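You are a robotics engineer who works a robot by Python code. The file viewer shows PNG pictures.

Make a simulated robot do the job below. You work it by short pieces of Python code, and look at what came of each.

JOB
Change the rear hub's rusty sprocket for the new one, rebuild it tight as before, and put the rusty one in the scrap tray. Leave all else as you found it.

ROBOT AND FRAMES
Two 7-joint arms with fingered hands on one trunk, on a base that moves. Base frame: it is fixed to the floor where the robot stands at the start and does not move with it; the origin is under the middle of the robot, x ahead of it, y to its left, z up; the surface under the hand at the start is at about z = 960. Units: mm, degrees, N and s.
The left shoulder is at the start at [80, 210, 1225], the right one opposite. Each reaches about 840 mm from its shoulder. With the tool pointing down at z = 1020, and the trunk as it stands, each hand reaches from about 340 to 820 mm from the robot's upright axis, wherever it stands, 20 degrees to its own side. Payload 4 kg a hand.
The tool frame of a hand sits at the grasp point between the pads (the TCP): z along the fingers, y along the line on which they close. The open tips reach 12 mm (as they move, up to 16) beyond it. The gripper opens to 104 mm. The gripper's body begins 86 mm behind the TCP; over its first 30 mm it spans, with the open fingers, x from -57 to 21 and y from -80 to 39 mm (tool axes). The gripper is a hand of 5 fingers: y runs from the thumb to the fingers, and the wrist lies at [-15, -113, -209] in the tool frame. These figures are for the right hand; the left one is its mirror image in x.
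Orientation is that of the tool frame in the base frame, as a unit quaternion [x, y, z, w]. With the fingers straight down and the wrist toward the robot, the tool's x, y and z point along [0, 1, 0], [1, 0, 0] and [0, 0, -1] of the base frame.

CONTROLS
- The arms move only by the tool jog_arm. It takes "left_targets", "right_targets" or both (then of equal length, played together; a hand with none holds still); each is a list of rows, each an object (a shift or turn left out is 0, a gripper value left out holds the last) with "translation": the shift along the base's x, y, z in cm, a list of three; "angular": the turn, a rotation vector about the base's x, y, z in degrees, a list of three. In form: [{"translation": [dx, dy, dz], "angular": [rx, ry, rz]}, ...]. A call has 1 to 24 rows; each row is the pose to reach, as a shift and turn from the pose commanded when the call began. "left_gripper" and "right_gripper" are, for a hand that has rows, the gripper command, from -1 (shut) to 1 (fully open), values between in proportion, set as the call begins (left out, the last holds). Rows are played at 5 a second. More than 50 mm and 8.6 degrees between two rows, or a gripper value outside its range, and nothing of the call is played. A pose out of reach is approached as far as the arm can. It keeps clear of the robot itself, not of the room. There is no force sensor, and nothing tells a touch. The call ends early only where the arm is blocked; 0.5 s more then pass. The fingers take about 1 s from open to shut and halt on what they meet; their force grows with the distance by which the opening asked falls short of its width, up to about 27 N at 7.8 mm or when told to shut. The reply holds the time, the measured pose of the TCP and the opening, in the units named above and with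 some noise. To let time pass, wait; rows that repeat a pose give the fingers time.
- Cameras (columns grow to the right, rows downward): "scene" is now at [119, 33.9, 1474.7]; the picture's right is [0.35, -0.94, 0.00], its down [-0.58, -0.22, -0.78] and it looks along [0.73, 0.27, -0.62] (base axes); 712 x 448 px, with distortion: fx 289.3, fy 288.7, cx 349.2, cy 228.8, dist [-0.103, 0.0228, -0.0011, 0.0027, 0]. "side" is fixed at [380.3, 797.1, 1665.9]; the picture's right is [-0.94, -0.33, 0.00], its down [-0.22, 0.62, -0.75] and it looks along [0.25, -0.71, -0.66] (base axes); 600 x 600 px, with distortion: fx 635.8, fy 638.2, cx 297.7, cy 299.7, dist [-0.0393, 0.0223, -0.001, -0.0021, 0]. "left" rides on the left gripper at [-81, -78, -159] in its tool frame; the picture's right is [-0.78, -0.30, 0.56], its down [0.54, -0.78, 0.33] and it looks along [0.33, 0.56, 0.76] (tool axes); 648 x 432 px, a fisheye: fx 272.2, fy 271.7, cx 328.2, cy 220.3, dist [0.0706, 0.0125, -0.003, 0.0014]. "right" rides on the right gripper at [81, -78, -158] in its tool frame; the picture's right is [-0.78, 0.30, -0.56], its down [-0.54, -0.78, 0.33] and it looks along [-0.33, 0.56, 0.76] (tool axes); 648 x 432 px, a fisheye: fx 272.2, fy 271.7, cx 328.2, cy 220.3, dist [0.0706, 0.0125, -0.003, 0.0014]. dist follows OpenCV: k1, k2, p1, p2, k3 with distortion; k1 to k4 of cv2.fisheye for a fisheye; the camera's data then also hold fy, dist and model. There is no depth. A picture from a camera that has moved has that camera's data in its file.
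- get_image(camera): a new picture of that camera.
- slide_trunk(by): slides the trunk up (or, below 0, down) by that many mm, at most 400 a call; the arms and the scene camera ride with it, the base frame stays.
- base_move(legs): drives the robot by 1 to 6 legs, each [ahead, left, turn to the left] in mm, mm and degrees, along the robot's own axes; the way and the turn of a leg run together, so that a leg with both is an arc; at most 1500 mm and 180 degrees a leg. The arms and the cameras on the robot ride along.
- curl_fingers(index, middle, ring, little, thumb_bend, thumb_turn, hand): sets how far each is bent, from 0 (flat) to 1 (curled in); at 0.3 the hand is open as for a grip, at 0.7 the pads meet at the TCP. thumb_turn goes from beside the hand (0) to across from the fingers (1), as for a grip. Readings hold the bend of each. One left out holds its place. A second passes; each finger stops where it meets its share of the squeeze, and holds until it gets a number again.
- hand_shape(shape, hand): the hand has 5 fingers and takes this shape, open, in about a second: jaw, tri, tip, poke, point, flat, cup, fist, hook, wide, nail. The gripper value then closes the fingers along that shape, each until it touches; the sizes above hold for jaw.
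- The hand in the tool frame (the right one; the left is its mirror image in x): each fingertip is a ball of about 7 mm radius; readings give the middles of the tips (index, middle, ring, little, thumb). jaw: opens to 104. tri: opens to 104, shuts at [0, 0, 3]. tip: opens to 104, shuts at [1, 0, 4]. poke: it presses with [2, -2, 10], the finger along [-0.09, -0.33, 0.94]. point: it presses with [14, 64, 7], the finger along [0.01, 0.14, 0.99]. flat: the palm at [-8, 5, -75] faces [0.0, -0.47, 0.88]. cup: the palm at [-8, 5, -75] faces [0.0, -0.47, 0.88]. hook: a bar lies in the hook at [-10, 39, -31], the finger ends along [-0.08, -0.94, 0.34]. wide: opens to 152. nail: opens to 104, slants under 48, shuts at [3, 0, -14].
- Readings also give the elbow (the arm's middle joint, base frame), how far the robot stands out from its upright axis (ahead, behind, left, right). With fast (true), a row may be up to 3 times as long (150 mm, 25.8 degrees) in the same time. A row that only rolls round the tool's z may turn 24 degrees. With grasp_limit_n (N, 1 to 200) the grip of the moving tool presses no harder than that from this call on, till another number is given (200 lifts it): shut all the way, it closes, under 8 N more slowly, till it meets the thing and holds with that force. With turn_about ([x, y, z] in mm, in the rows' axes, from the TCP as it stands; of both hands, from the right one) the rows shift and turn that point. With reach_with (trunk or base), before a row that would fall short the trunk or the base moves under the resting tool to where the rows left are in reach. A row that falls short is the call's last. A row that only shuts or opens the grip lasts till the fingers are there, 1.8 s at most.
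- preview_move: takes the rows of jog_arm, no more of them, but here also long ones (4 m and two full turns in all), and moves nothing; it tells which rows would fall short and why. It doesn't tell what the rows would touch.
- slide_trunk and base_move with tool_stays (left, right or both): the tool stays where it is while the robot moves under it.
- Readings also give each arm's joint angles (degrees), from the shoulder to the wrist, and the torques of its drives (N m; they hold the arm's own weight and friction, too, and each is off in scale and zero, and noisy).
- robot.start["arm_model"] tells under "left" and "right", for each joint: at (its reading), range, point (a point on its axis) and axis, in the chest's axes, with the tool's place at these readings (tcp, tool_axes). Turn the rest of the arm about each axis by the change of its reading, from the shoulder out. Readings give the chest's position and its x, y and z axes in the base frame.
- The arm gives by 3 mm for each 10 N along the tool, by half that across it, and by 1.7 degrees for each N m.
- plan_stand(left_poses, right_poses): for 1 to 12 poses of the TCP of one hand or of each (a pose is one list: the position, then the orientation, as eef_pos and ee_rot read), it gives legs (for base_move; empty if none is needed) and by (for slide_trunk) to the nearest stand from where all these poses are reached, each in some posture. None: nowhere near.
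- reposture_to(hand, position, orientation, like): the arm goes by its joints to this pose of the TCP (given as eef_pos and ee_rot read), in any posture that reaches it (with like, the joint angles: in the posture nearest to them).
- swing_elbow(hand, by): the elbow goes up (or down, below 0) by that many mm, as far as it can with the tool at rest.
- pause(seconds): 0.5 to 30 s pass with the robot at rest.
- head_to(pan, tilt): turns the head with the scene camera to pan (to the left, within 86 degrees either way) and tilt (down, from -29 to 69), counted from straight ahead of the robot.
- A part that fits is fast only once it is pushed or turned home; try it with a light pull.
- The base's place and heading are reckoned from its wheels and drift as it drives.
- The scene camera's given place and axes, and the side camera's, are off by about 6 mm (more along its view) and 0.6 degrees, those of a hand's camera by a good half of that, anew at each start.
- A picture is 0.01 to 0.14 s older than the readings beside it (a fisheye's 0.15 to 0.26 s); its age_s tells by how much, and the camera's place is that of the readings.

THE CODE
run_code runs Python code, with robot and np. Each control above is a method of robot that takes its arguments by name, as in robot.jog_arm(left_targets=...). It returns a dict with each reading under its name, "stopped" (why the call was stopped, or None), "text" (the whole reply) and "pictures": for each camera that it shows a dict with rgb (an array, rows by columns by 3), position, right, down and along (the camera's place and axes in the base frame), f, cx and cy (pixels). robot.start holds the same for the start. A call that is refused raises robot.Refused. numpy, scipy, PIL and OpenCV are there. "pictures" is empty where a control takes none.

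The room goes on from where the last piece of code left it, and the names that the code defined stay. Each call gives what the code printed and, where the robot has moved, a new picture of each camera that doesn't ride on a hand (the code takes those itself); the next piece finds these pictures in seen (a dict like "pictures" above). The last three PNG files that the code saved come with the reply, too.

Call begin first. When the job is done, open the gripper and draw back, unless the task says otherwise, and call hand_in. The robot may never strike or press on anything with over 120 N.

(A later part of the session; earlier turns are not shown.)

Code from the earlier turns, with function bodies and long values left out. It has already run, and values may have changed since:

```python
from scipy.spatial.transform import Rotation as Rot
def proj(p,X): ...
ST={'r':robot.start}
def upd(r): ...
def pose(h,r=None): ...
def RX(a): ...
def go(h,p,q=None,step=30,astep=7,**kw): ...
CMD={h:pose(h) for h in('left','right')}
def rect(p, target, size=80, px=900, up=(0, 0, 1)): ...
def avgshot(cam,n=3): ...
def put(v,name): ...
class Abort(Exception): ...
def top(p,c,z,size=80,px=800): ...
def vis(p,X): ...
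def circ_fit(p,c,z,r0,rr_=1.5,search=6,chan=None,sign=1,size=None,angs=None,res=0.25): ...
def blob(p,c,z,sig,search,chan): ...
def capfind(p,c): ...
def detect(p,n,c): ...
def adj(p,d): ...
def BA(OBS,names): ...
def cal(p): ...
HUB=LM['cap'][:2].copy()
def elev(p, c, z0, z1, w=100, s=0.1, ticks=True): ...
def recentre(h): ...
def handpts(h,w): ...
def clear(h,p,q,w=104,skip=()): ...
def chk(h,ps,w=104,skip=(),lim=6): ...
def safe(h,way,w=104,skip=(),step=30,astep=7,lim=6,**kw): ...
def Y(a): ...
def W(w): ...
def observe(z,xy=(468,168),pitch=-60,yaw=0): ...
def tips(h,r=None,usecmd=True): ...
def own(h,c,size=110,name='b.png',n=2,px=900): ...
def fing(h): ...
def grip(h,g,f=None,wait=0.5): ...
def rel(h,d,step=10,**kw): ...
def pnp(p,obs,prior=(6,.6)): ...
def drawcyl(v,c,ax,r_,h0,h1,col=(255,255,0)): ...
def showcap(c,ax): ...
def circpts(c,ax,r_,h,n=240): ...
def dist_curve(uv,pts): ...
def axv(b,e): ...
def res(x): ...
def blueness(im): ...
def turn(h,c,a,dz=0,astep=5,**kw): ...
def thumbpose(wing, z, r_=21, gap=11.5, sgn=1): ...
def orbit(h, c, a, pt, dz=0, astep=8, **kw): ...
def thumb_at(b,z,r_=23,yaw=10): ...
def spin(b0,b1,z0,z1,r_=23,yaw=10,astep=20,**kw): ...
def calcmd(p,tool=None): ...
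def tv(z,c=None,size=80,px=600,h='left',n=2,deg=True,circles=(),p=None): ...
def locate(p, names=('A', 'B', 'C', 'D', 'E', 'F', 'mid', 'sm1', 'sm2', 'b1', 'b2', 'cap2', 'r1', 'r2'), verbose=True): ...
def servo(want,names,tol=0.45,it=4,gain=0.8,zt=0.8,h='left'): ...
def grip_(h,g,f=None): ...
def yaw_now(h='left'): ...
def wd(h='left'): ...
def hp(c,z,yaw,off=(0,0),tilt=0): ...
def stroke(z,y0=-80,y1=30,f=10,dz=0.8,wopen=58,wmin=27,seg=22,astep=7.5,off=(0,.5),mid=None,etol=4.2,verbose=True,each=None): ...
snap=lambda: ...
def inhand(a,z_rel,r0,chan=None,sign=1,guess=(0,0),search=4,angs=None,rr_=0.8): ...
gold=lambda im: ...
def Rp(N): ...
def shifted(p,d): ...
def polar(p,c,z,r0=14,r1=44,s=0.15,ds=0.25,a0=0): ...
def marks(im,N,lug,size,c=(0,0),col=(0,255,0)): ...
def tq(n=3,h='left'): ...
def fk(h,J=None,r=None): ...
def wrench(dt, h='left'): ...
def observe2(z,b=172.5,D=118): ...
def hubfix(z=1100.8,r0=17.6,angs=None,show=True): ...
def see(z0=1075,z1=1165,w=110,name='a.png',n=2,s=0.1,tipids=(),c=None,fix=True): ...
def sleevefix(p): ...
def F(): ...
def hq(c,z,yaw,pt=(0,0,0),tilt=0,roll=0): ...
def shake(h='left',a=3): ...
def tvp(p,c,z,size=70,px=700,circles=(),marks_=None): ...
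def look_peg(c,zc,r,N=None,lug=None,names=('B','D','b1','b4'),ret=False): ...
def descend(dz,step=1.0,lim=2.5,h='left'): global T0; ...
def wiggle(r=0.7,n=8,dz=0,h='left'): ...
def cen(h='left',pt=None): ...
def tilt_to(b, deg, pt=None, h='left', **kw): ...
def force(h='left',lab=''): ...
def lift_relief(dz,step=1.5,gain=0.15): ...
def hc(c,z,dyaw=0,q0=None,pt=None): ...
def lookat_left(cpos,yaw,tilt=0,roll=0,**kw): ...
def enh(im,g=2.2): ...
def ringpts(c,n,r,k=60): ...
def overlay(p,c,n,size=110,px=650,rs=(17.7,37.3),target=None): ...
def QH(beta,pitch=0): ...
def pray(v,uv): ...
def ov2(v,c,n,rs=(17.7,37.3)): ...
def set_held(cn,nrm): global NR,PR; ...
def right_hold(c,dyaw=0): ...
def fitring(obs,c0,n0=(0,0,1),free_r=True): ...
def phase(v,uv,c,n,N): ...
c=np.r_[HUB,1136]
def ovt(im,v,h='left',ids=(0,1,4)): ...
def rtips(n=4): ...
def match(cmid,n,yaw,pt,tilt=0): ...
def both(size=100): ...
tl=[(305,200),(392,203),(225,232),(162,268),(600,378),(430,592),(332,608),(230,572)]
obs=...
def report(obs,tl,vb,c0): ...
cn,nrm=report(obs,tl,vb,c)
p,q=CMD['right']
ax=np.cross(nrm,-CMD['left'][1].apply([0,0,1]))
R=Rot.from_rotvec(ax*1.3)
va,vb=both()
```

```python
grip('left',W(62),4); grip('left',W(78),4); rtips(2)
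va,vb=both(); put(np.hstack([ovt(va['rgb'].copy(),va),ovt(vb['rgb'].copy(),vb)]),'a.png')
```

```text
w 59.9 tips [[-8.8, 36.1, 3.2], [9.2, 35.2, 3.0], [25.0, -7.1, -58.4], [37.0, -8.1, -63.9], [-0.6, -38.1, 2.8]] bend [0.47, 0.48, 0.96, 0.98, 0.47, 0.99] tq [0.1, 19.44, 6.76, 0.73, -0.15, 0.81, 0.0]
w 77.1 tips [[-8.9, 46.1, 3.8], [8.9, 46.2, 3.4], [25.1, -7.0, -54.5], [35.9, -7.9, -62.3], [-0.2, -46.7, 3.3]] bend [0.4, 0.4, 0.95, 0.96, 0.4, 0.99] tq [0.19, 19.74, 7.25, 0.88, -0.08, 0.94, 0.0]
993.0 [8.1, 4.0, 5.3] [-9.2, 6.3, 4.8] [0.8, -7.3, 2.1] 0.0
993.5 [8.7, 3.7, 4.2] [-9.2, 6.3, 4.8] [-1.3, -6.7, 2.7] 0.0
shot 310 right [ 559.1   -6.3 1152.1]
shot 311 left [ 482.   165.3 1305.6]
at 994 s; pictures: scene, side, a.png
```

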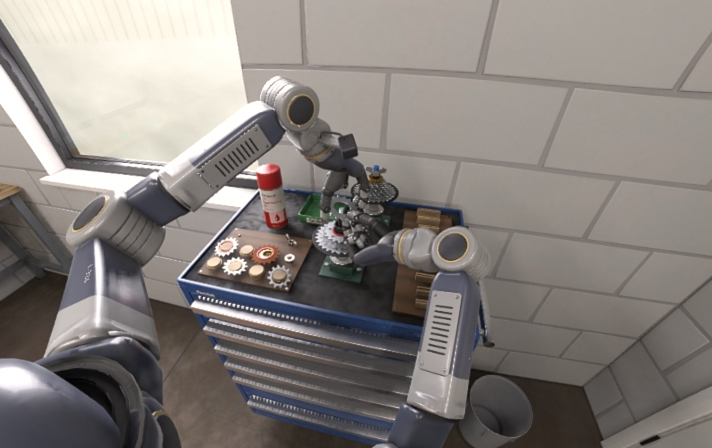

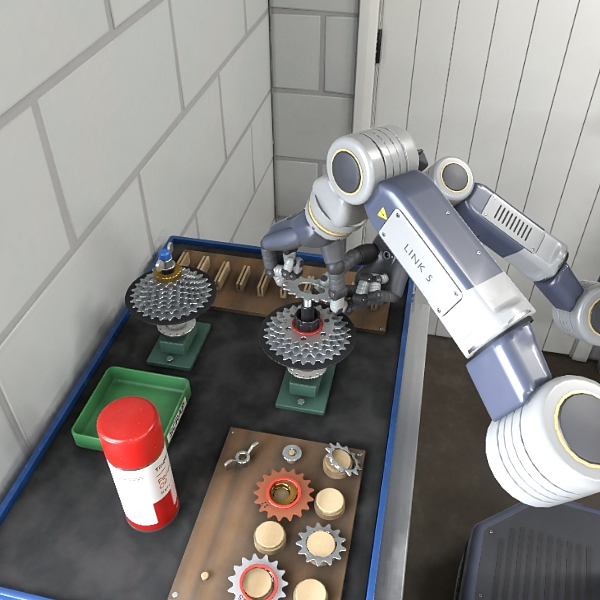

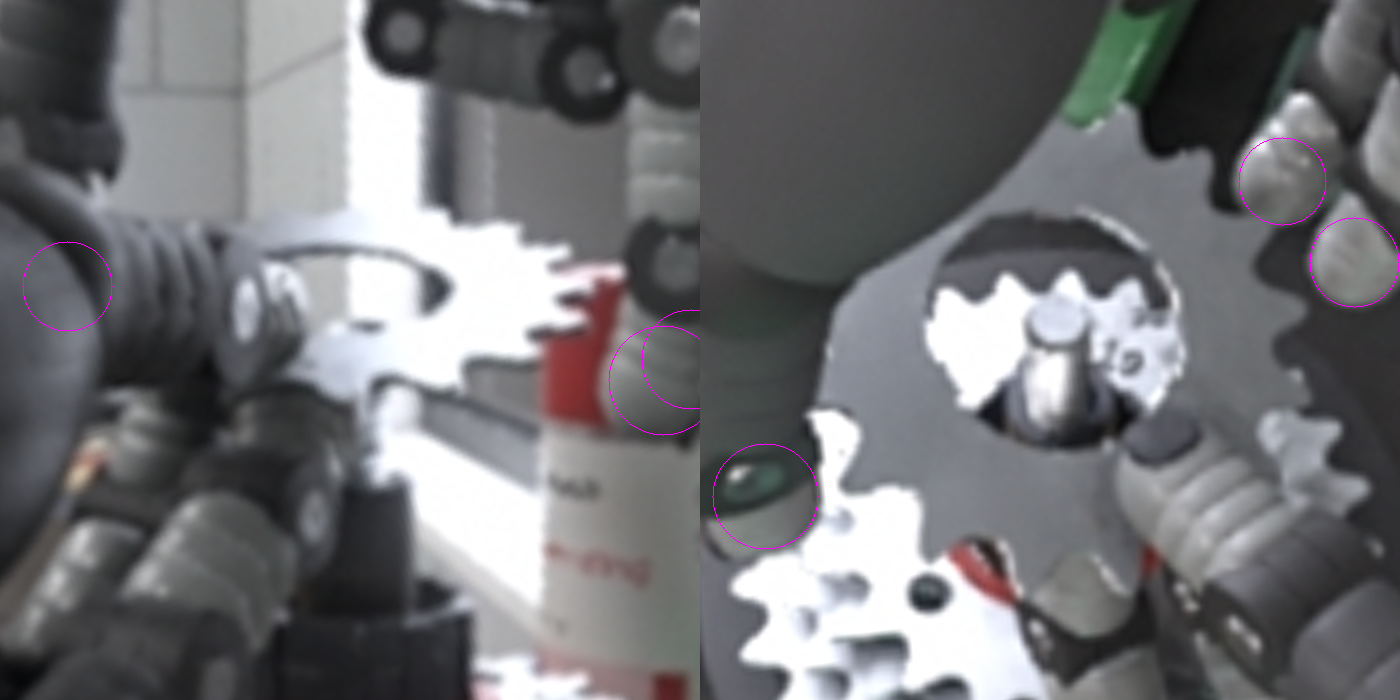

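```python
rel('left',[0,0,6],step=3,quiet=True)
p,q=CMD['right']; go('right',p+[0,0,-2.5],R.inv()*q,astep=2,step=1,quiet=True); rtips(2)
go('left',*hp(HUB,1146,-27,(0.8,-1.6)),step=3,astep=2,quiet=True); upd(robot.pause(seconds=0.5))
va,vb=both(); put(np.hstack([va['rgb'].copy(),vb['rgb'].copy()]),'a.png')
```

```text
996.2 [8.7, 3.7, 4.2] [-9.2, 6.3, 4.8] [-1.3, -6.7, 2.7] 0.0
996.7 [8.7, 3.7, 4.2] [-9.2, 6.3, 4.8] [-1.3, -6.7, 2.7] 0.0
shot 312 right [ 563.4    1.  1184.2]
shot 313 left [ 470.2  174.8 1303.2]
at 998 s; pictures: scene, side, a.png
```

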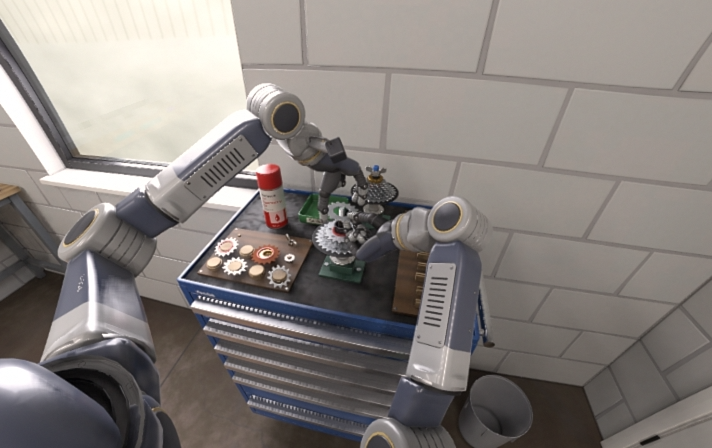

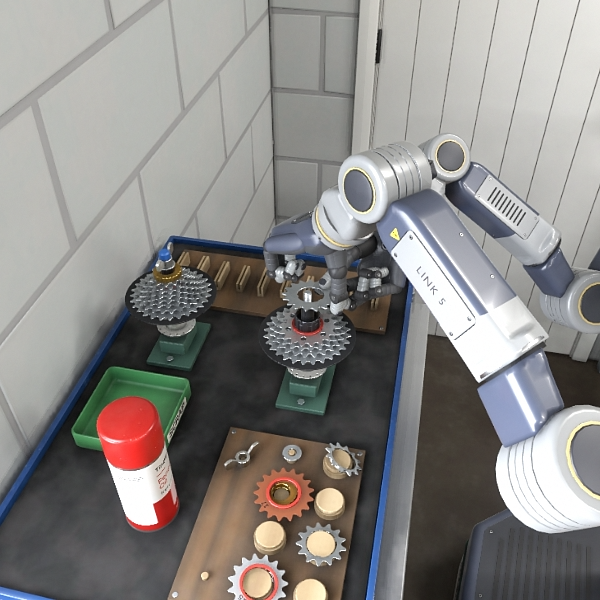

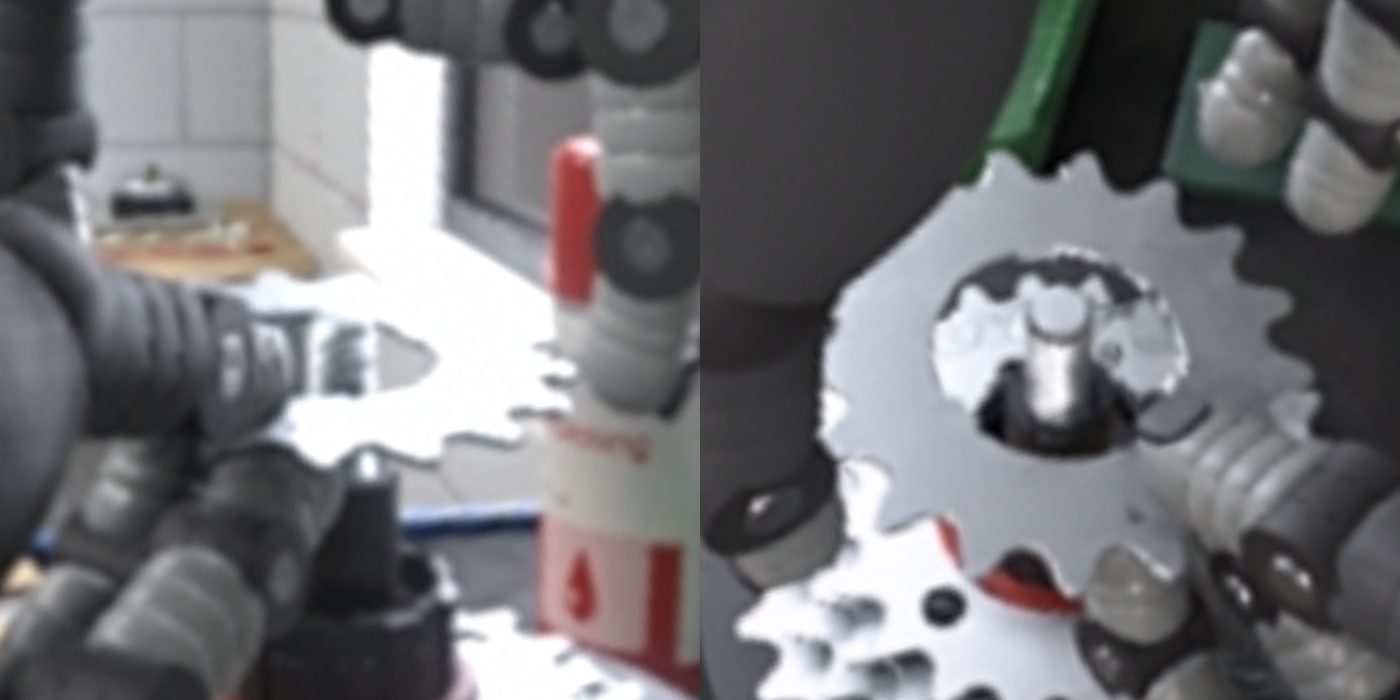

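```python
tl=[(297,151),(387,155),(471,182),(541,229),(592,296),(613,375),(476,582),(372,597),(272,582),(178,530),(130,450)]
obs=[(va,[(518,435),(435,460),(325,465),(268,271),(352,272),(575,372)],37.3),(va,[(440,358),(385,393)],17.6),
     (vb,tl,37.3),(vb,[(233,345),(360,252),(486,355),(355,456)],17.6)]
cn,nrm=report(obs,tl,vb,c); cn2,nrm2=report(obs[2:],tl,vb,cn)
put(np.hstack([ov2(va,cn,nrm),ov2(vb,cn,nrm)]),'a.png')
print('right pinch', CMD['right'][0]+CMD['right'][1].apply([0,-1.5,3.5]), pose('right')[0]-CMD['right'][0])
```

```text
rms 1.3926353968941874 dr -0.0001690580746949277
[ 577.49  212.88 1136.8 ] [ 0.02 -0.12  0.99] 6.799293412278771
bearings [  35.9   14.1   -7.1  -27.7  -49.   -70.4 -134.8 -156.3 -176.3  162.1  141.3]
gaps [np.float64(109.4), np.float64(130.6), np.float64(151.8), np.float64(172.9)]
in left: centre [-0.72 -1.38 10.24] normal [-0.09  0.07 -0.99] tips above mid-plane [np.float64(10.6), np.float64(9.3), np.float64(3.6)]
rms 0.47469444153158324 dr -1.7681846381029203e-05
[ 577.35  212.57 1137.55] [ 0.04 -0.13  0.99] 7.869898233348957
bearings [  36.2   14.5   -6.6  -27.1  -48.3  -70.1 -135.4 -156.7 -176.3  162.7  142.3]
gaps [np.float64(109.7), np.float64(130.9), np.float64(152.1), np.float64(173.3)]
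in left: centre [-1.05 -1.4   9.49] normal [-0.1   0.1  -0.99] tips above mid-plane [np.float64(11.0), np.float64(9.7), np.float64(1.7)]
right pinch [ 564.3   190.3  1133.04] [-1.15 -0.78 -0.78]
at 998 s; pictures: a.png
```

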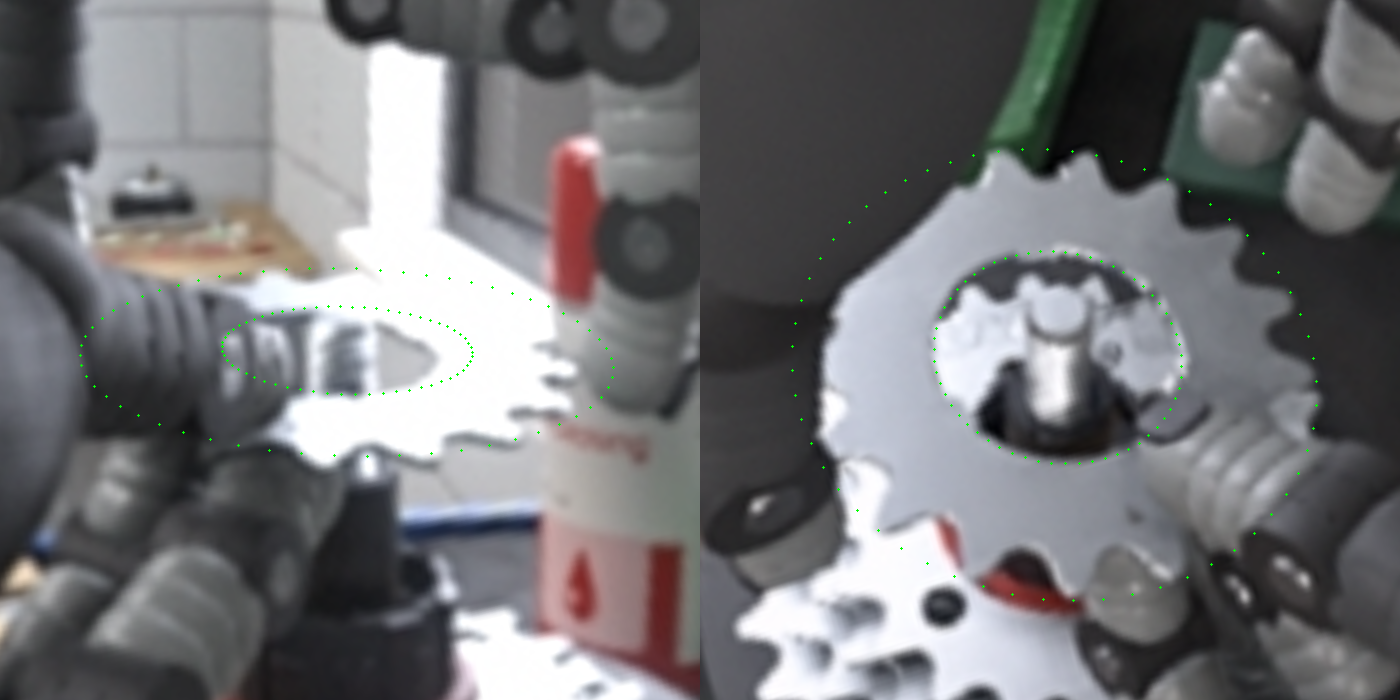

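```python
cm=np.array([577.4,212.7,1136.1])
q=Y(-28)*RX(4.9); go('left',cm-q.apply([0.8,-2.0,8.0]),q,step=2,astep=2,quiet=True); upd(robot.pause(seconds=0.5))
print([round((tips('left')[k]-cm)@np.array([.03,-.125,.99]),1) for k in (0,1,4)])
grip('left',-1,5,wait=1.0); fing('right')
va,vb=both(); put(np.hstack([ovt(va['rgb'].copy(),va),ovt(vb['rgb'].copy(),vb)]),'a.png')
```

```text
[np.float64(5.1), np.float64(3.8), np.float64(4.8)]
w 52.5 tips [[-8.7, 29.3, 4.0], [8.1, 31.6, 3.7], [24.2, -7.2, -62.0], [36.3, -7.2, -67.1], [-0.1, -37.7, 2.8]] bend [0.54, 0.51, 0.99, 1.0, 0.48, 1.0] tq [0.57, 19.63, 6.89, 1.38, 0.03, 0.52, -0.04]
w 0.0 tips [[9.1, 3.7, 4.4], [-9.0, 6.1, 3.2], [-26.4, -3.9, -65.7], [-36.2, -4.4, -69.8], [0.0, -7.9, 3.6]] bend [0.7, 0.71, 1.0, 1.0, 0.7, 1.0] tq [0.71, 13.87, -2.92, 4.64, 0.98, 1.08, 0.04]
shot 314 right [ 563.3    1.2 1184.2]
shot 315 left [ 484.1  168.8 1307.9]
at 1002 s; pictures: scene, side, a.png
```

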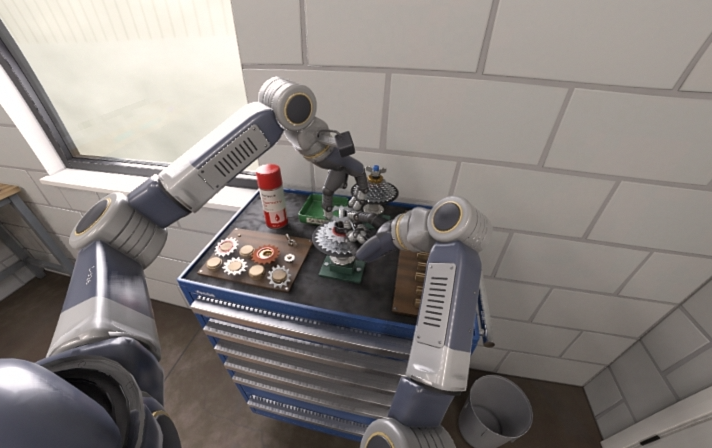

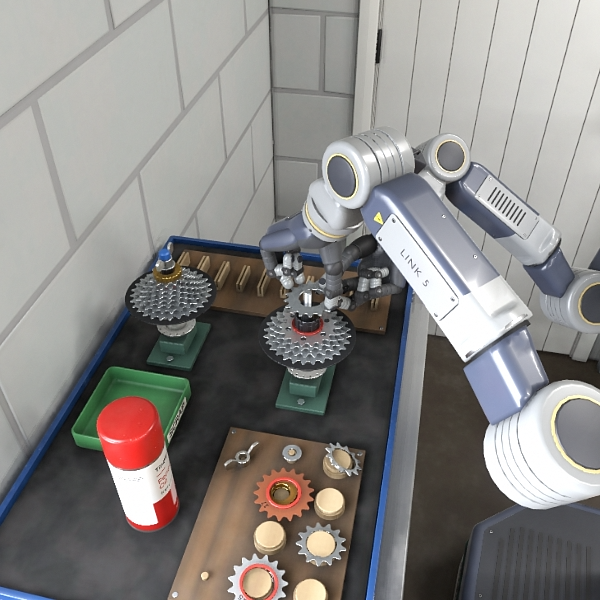

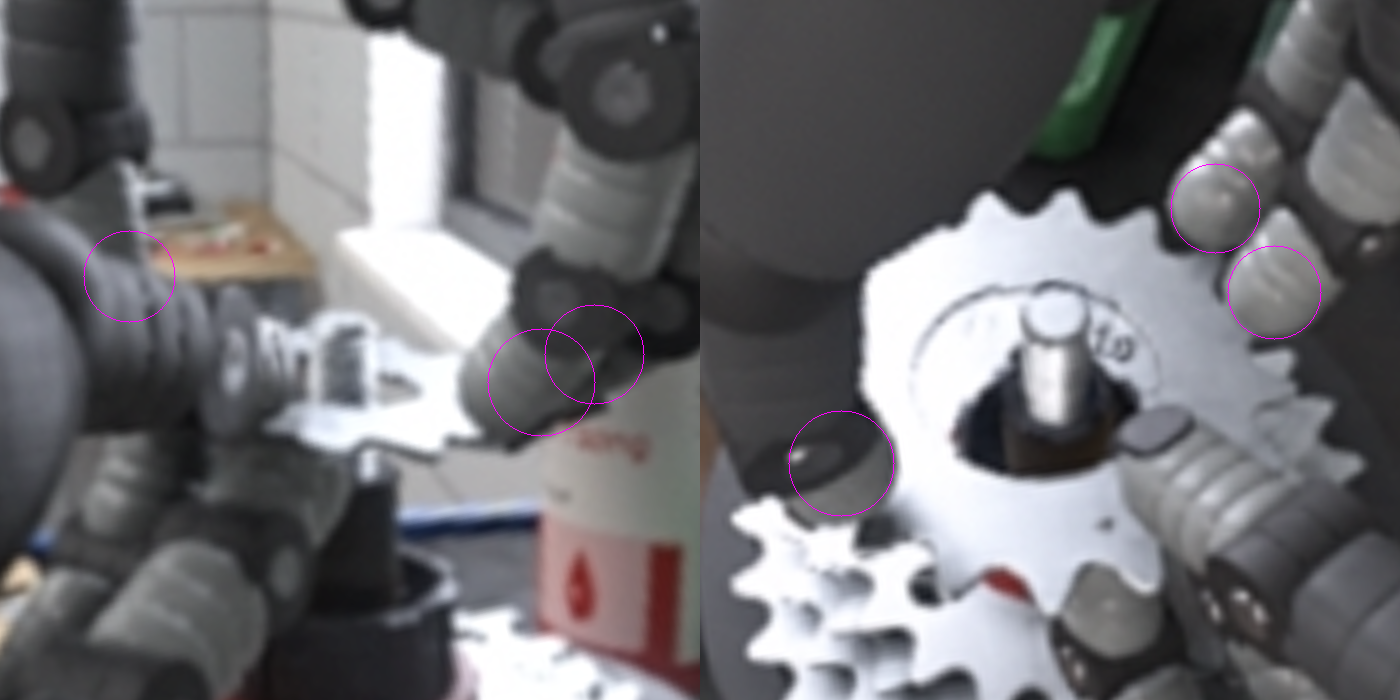

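```python
grip('left',-1,9,wait=1.0); upd(robot.pause(seconds=1)); fing('left'); fing('right')
va,vb=both(); put(np.hstack([ovt(va['rgb'].copy(),va),ovt(vb['rgb'].copy(),vb)]),'a.png')
```

```text
w 47.3 tips [[-8.6, 29.8, 3.8], [9.3, 26.1, 2.6], [24.2, -4.8, -65.5], [37.4, -6.4, -70.3], [1.4, -35.8, 2.2]] bend [0.52, 0.56, 1.0, 1.0, 0.51, 1.0] tq [-0.08, 19.24, 6.92, 1.09, 0.02, 1.06, 0.04]
w 47.3 tips [[-8.6, 29.8, 3.8], [9.3, 26.1, 2.6], [24.2, -4.8, -65.5], [37.4, -6.4, -70.3], [1.4, -35.8, 2.2]] bend [0.52, 0.56, 1.0, 1.0, 0.51, 1.0] tq [-0.1, 19.16, 7.08, 1.25, 0.08, 1.08, 0.05]
w 0.0 tips [[8.3, 3.4, 4.2], [-8.0, 6.0, 2.4], [-26.4, -3.9, -65.7], [-36.2, -4.4, -69.8], [0.0, -7.9, 3.6]] bend [0.68, 0.71, 1.0, 1.0, 0.7, 1.0] tq [-1.01, 13.74, -3.25, 4.92, 1.51, 0.74, 0.04]
shot 316 right [ 563.5    0.8 1184.1]
shot 317 left [ 483.8  169.1 1308.1]
at 1005 s; pictures: scene, side, a.png
```

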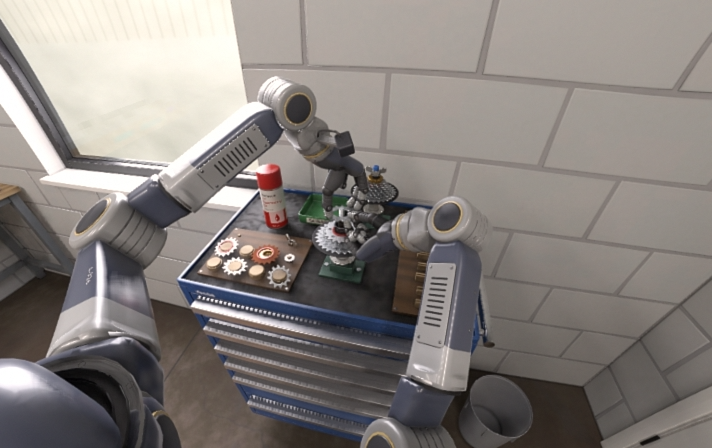

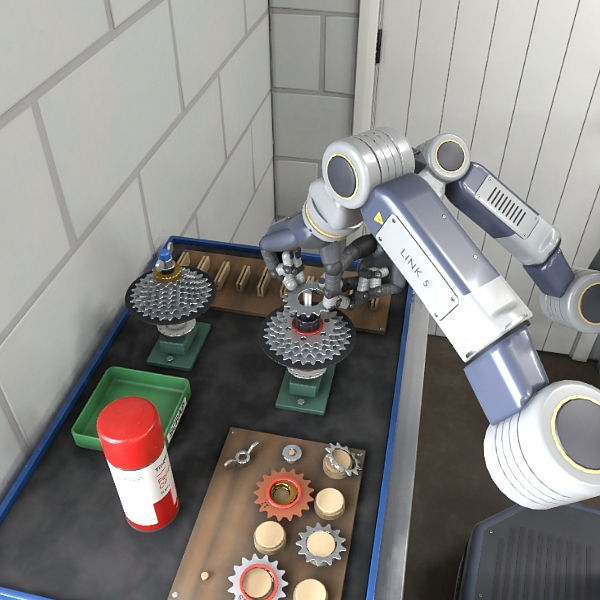

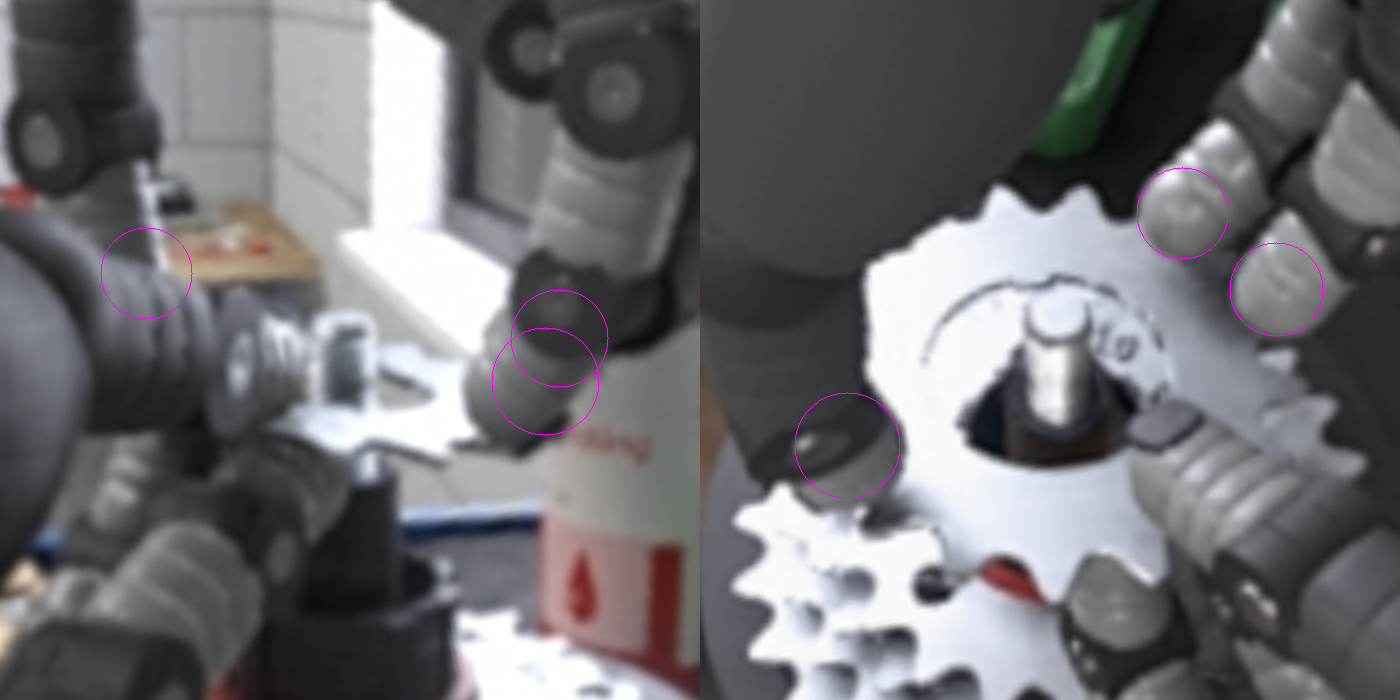

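```python
grip('left',W(62),4); grip('left',W(80),4); rel('left',[0,0,12],step=4,quiet=True); rtips(2)
va,vb=both(); put(np.hstack([va['rgb'].copy(),vb['rgb'].copy()]),'a.png')
```

```text
w 62.4 tips [[-8.7, 38.3, 3.8], [7.0, 39.5, 3.9], [24.7, -7.1, -54.3], [36.8, -8.6, -62.3], [-0.2, -38.5, 3.3]] bend [0.46, 0.46, 0.95, 0.96, 0.46, 1.0] tq [-0.07, 19.98, 7.48, 1.2, -0.01, 0.92, 0.0]
w 80.3 tips [[-9.6, 47.2, 4.2], [7.6, 46.7, 4.2], [24.7, -7.1, -54.3], [36.8, -8.6, -62.3], [0.1, -48.4, 2.8]] bend [0.39, 0.39, 0.95, 0.96, 0.39, 0.99] tq [-0.06, 19.66, 7.47, 1.16, -0.04, 0.96, 0.01]
1009.7 [8.5, 3.8, 4.7] [-8.7, 6.6, 3.9] [0.1, -7.5, 3.9] 0.0
1010.2 [8.5, 3.8, 4.7] [-8.7, 6.6, 3.9] [0.1, -7.5, 3.9] 0.0
shot 318 right [ 563.3    1.  1184.2]
shot 319 left [ 482.9  168.4 1318.1]
at 1010 s; pictures: scene, side, a.png
```

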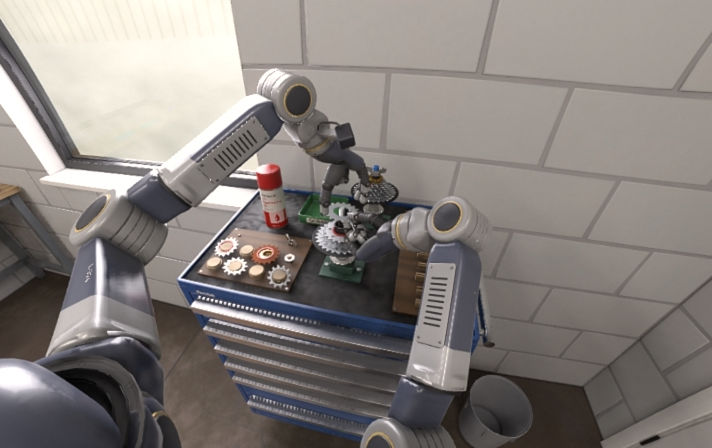

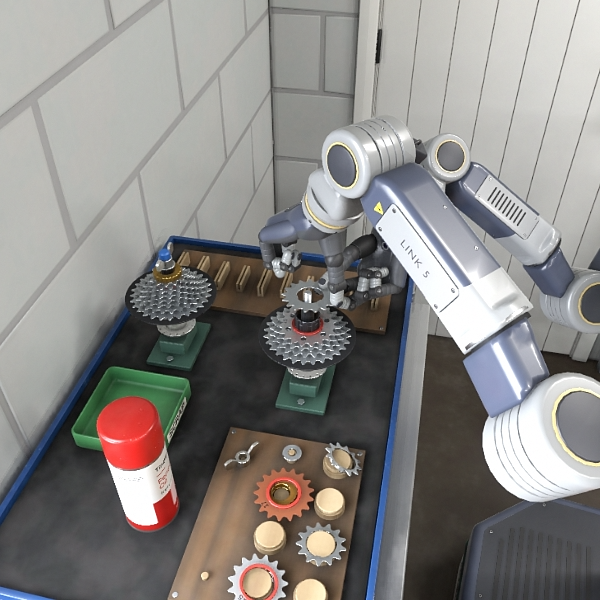

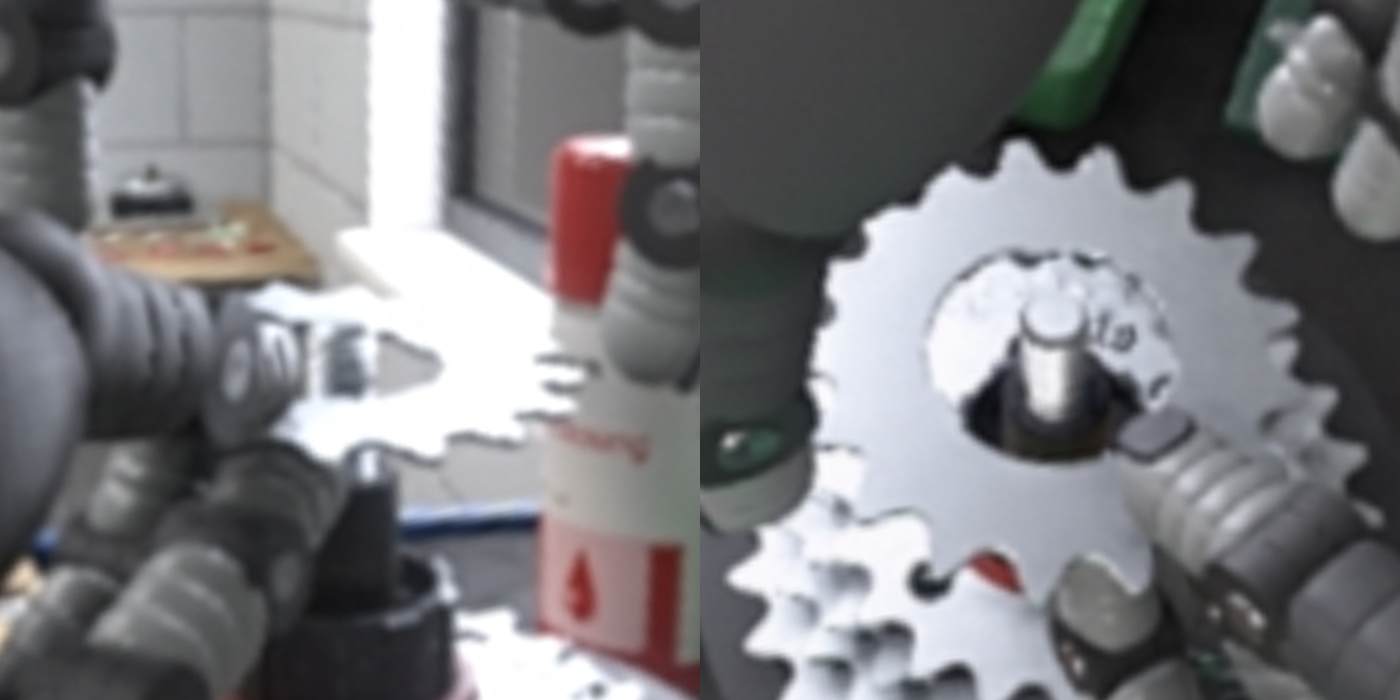

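```python
tl=[(317,139),(403,148),(484,182),(551,238),(595,310),(443,590),(340,602),(238,575),(160,515),(240,163),(168,218),(128,265)]
obs=[(vb,tl,37.3),(vb,[(225,335),(335,252),(478,365),(355,463)],17.6)]
cn,nrm=report(obs,tl,vb,c)
set_held(cn-nrm*1.05,nrm)
CS=np.r_[HUB+11.2*axv(240,0)[:2],1119.4]
pr,qr=right_hold(np.r_[HUB,1135]); go('right',pr,qr,step=2,astep=2,quiet=True)
pr,qr=right_hold(CS+[0,0,8]); go('right',pr,qr,step=3,quiet=True)
pr,qr=right_hold(CS); go('right',pr,qr,step=1.5); rtips(2)
go('left',*hp(CS,1140,-28,(0.8,-2.0)),step=4,astep=2,quiet=True); upd(robot.pause(seconds=0.5))
c=CS; va,vb=both(); put(np.hstack([ov2(va,CS,[0,0,1]),ov2(vb,CS+[0,0,1],[0,0,1])]),'a.png')
```

```text
rms 0.5876723359877217 dr -3.0087732988280706e-05
[ 580.64  214.78 1129.77] [-0.03 -0.09  1.  ] 5.181824311522573
bearings [  36.4   15.5   -6.1  -27.9  -49.1 -134.1 -156.2 -178.4  160.3   56.2   79.5   95.3]
gaps [np.float64(109.2), np.float64(130.4), np.float64(151.6), np.float64(172.8)]
in left: centre [ 4.25  1.51 27.15] normal [-0.09 -0.07 -0.99] tips above mid-plane [np.float64(20.9), np.float64(19.5), np.float64(27.9)]
PR [ 3.23  3.83 32.68] NR [-0.18 -0.98 -0.04]
right t 1014.3 pos [ 554.1  178.1 1125.8] err [-0.05  0.39  0.9 ] aerr [-0.03 -0.05 -0.36] w 0.0 J [-51.9, 59.0, 36.4, 82.1, 5.3, -96.1, 147.3] stopped None
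1014.8 [9.4, 2.2, 4.2] [-7.7, 6.2, 3.9] [0.4, -8.8, 2.5] 0.0
1015.3 [9.4, 2.2, 4.2] [-7.7, 6.2, 3.9] [0.4, -8.8, 2.5] 0.0
shot 320 right [ 556.4   -2.8 1193.3]
shot 321 left [ 464.3  168.1 1298.1]
at 1017 s; pictures: scene, side, a.png
```

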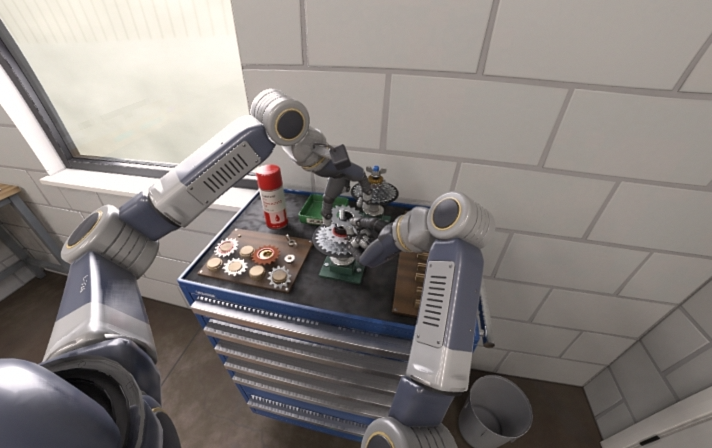

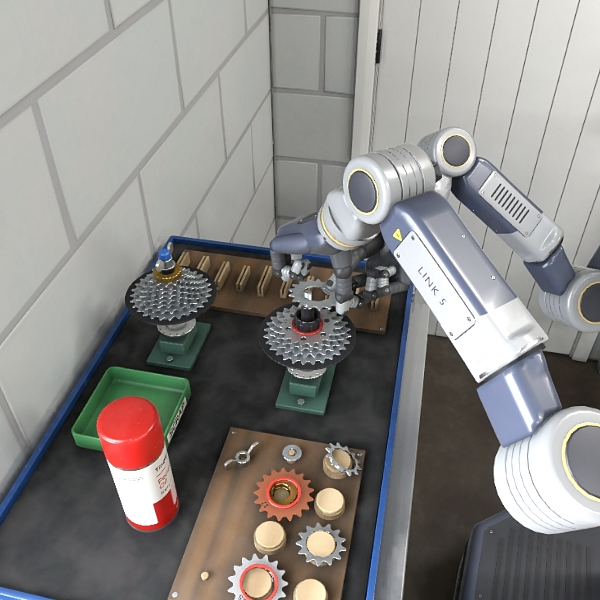

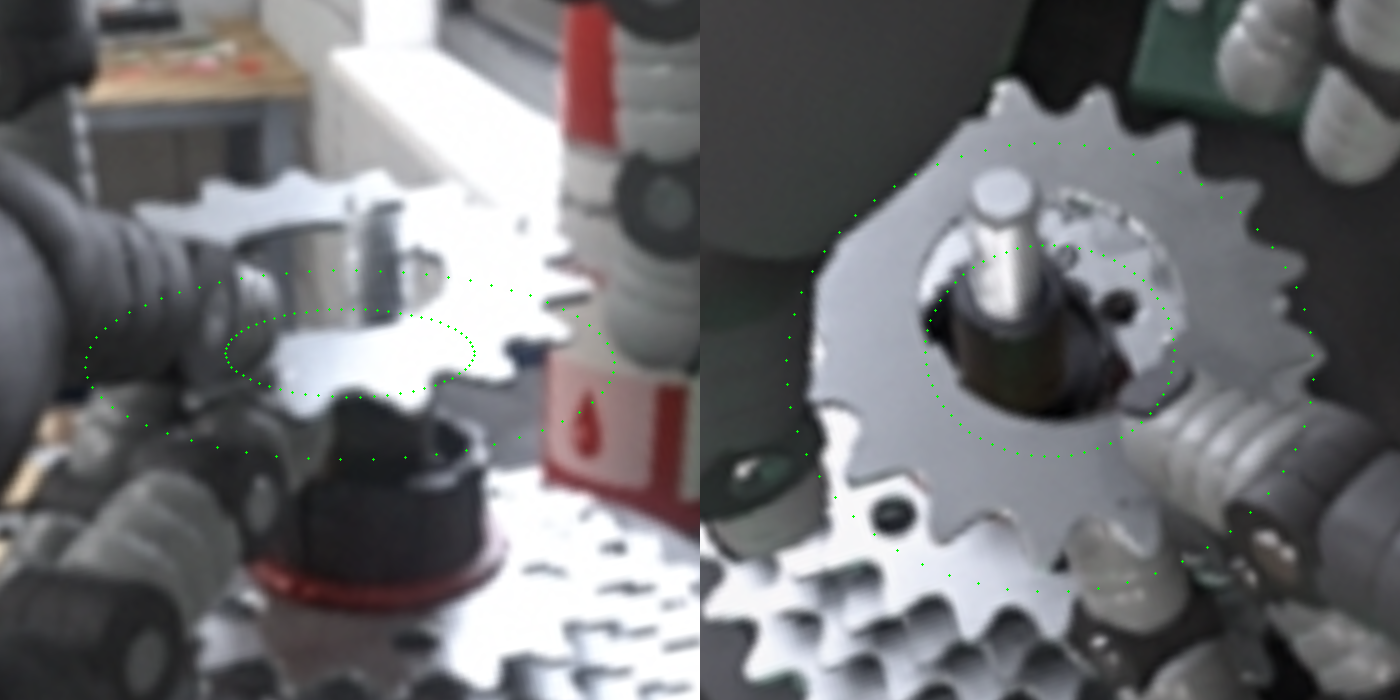

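```python
rel('right',[3.2,1.6,0],step=1.5,quiet=True); rel('right',[0,0,-5],step=1.5,quiet=True); rel('right',[-0.6,-0.8,0],quiet=True); rel('right',[0,0,-2.2],step=1,quiet=True); rtips(2)
va,vb=both(); put(np.hstack([ov2(va,CS,[0,0,1]),ov2(vb,CS+[0,0,1],[0,0,1])]),'a.png')
```

```text
1020.8 [9.4, 2.2, 4.2] [-7.7, 6.2, 3.9] [-0.7, -7.0, 3.1] 0.0
1021.3 [9.4, 2.2, 4.2] [-7.7, 6.2, 3.9] [-0.7, -7.0, 3.1] 0.0
shot 322 right [ 559.2   -2.3 1186.9]
shot 323 left [ 464.8  167.7 1298.4]
at 1021 s; pictures: scene, side, a.png
```

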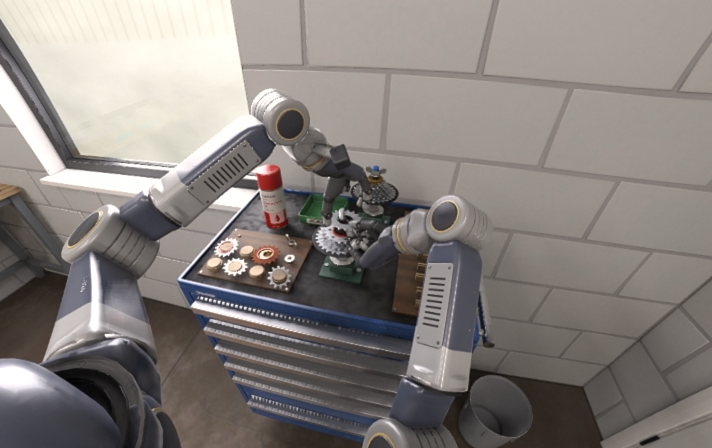

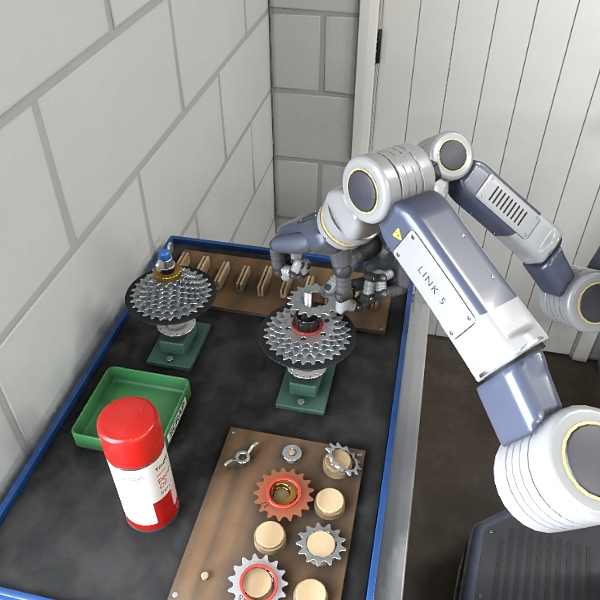

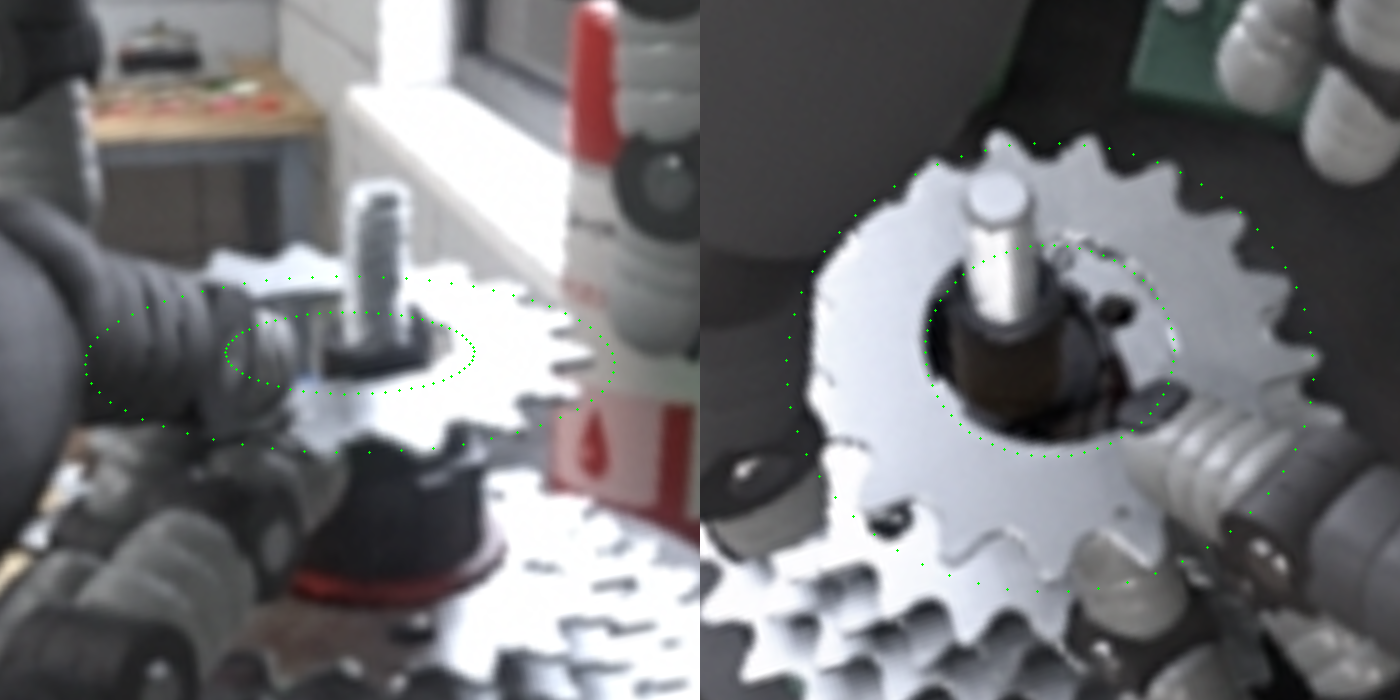

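```python
AXT=np.r_[HUB,1140.8]
def reg(v,uv,X=AXT):
    e=np.array(uv)-proj(v,[X])[0]; D_=(X-v['position'])@v['along']; d=-(e[0]*v['right']+e[1]*v['down'])*D_/v['f']; print('shift',d); w=dict(v); w['position']=v['position']+d; return w
va2=reg(va,(381,190)); vb2=reg(vb,(301,195))
tl=[(298,129),(388,137),(472,165),(540,213),(588,281),(620,355),(456,566),(348,578),(250,565),(165,510),(228,160)]
obs=[(va2,[(217,253),(300,244),(457,264),(525,282),(575,315),(591,355),(587,398),(520,430),(440,450),(330,455)],37.3),(va2,[(300,294),(345,378)],17.6),(vb2,tl,37.3),(vb2,[(222,330),(370,234),(478,345),(350,442)],17.6)]
cn,nrm=report(obs,tl,vb2,CS)
put(np.hstack([ov2(va2,cn,nrm),ov2(vb2,cn,nrm)]),'a.png'); print('offset',cn[:2]-HUB, np.linalg.norm(cn[:2]-HUB))
```

```text
shift [0.45 0.12 0.43]
shift [-1.83  0.03 -1.06]
rms 0.5371160908863422 dr -1.4983570609729951e-05
[ 570.6  204.6 1122.4] [ 0.04 -0.07  1.  ] 4.939417252592236
bearings [  32.7   11.5   -9.7  -30.2  -51.7  -71.8 -138.5 -160.2 -179.4  160.2   51.7]
gaps [np.float64(106.5), np.float64(127.7), np.float64(148.8), np.float64(170.0)]
in left: centre [-0.11 -3.56 18.65] normal [-0.05  0.07 -1.  ] tips above mid-plane [np.float64(18.5), np.float64(17.7), np.float64(12.5)]
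offset [-7.36 -9.85] 12.294477152033433
at 1021 s; pictures: a.png
```

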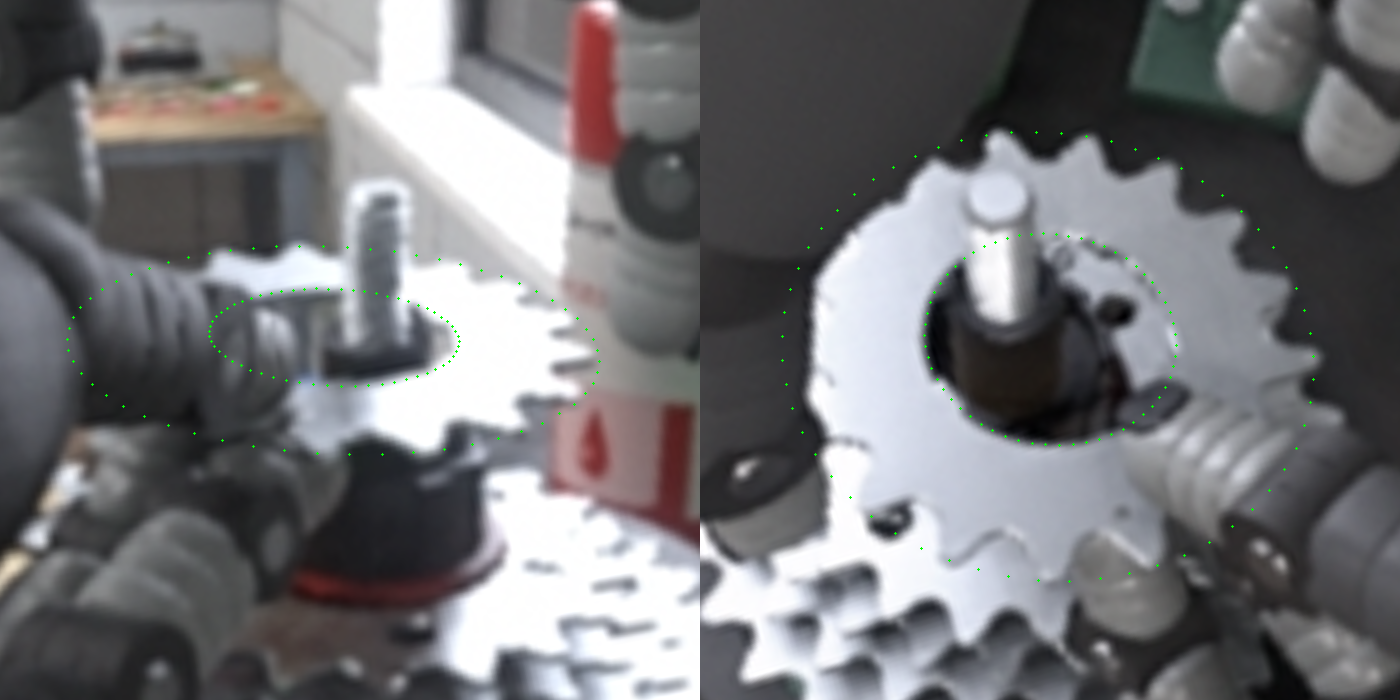

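```python
p,q=CMD['right']; pin=p+q.apply([0,-1.5,3.5])
ntar=np.r_[0.045*axv(60,0)[:2],1]; ntar/=np.linalg.norm(ntar); R=Rot.from_rotvec(np.cross(nrm,ntar)); print(np.degrees(R.magnitude()))
go('right',pin+R.apply(p-pin)+[0.4,0.7,-0.7],R*q,astep=1.5,step=1,quiet=True); rtips(1)
CL=np.array([572.8,205.3,1120.3])
go('left',*hq(CL,CL[2],-31.2,(0.8,-2.0,8.0),0),step=3,quiet=True); upd(robot.pause(seconds=0.5)); T0=np.array(ST['r']['left_joint torques'])
va,vb=both(); im0=np.hstack([ovt(ov2(va,CL,[0,0,1]),va),ovt(ov2(vb,CL+[0,0,1],[0,0,1]),vb)])
put(im0,'a.png')
```

```text
6.59275846348777
1023.1 [9.4, 2.2, 4.2] [-7.7, 6.2, 3.9] [-0.7, -7.0, 3.1] 0.0
shot 324 right [ 559.3    7.5 1206.1]
shot 325 left [ 463.6  175.3 1285.2]
at 1025 s; pictures: scene, side, a.png
```

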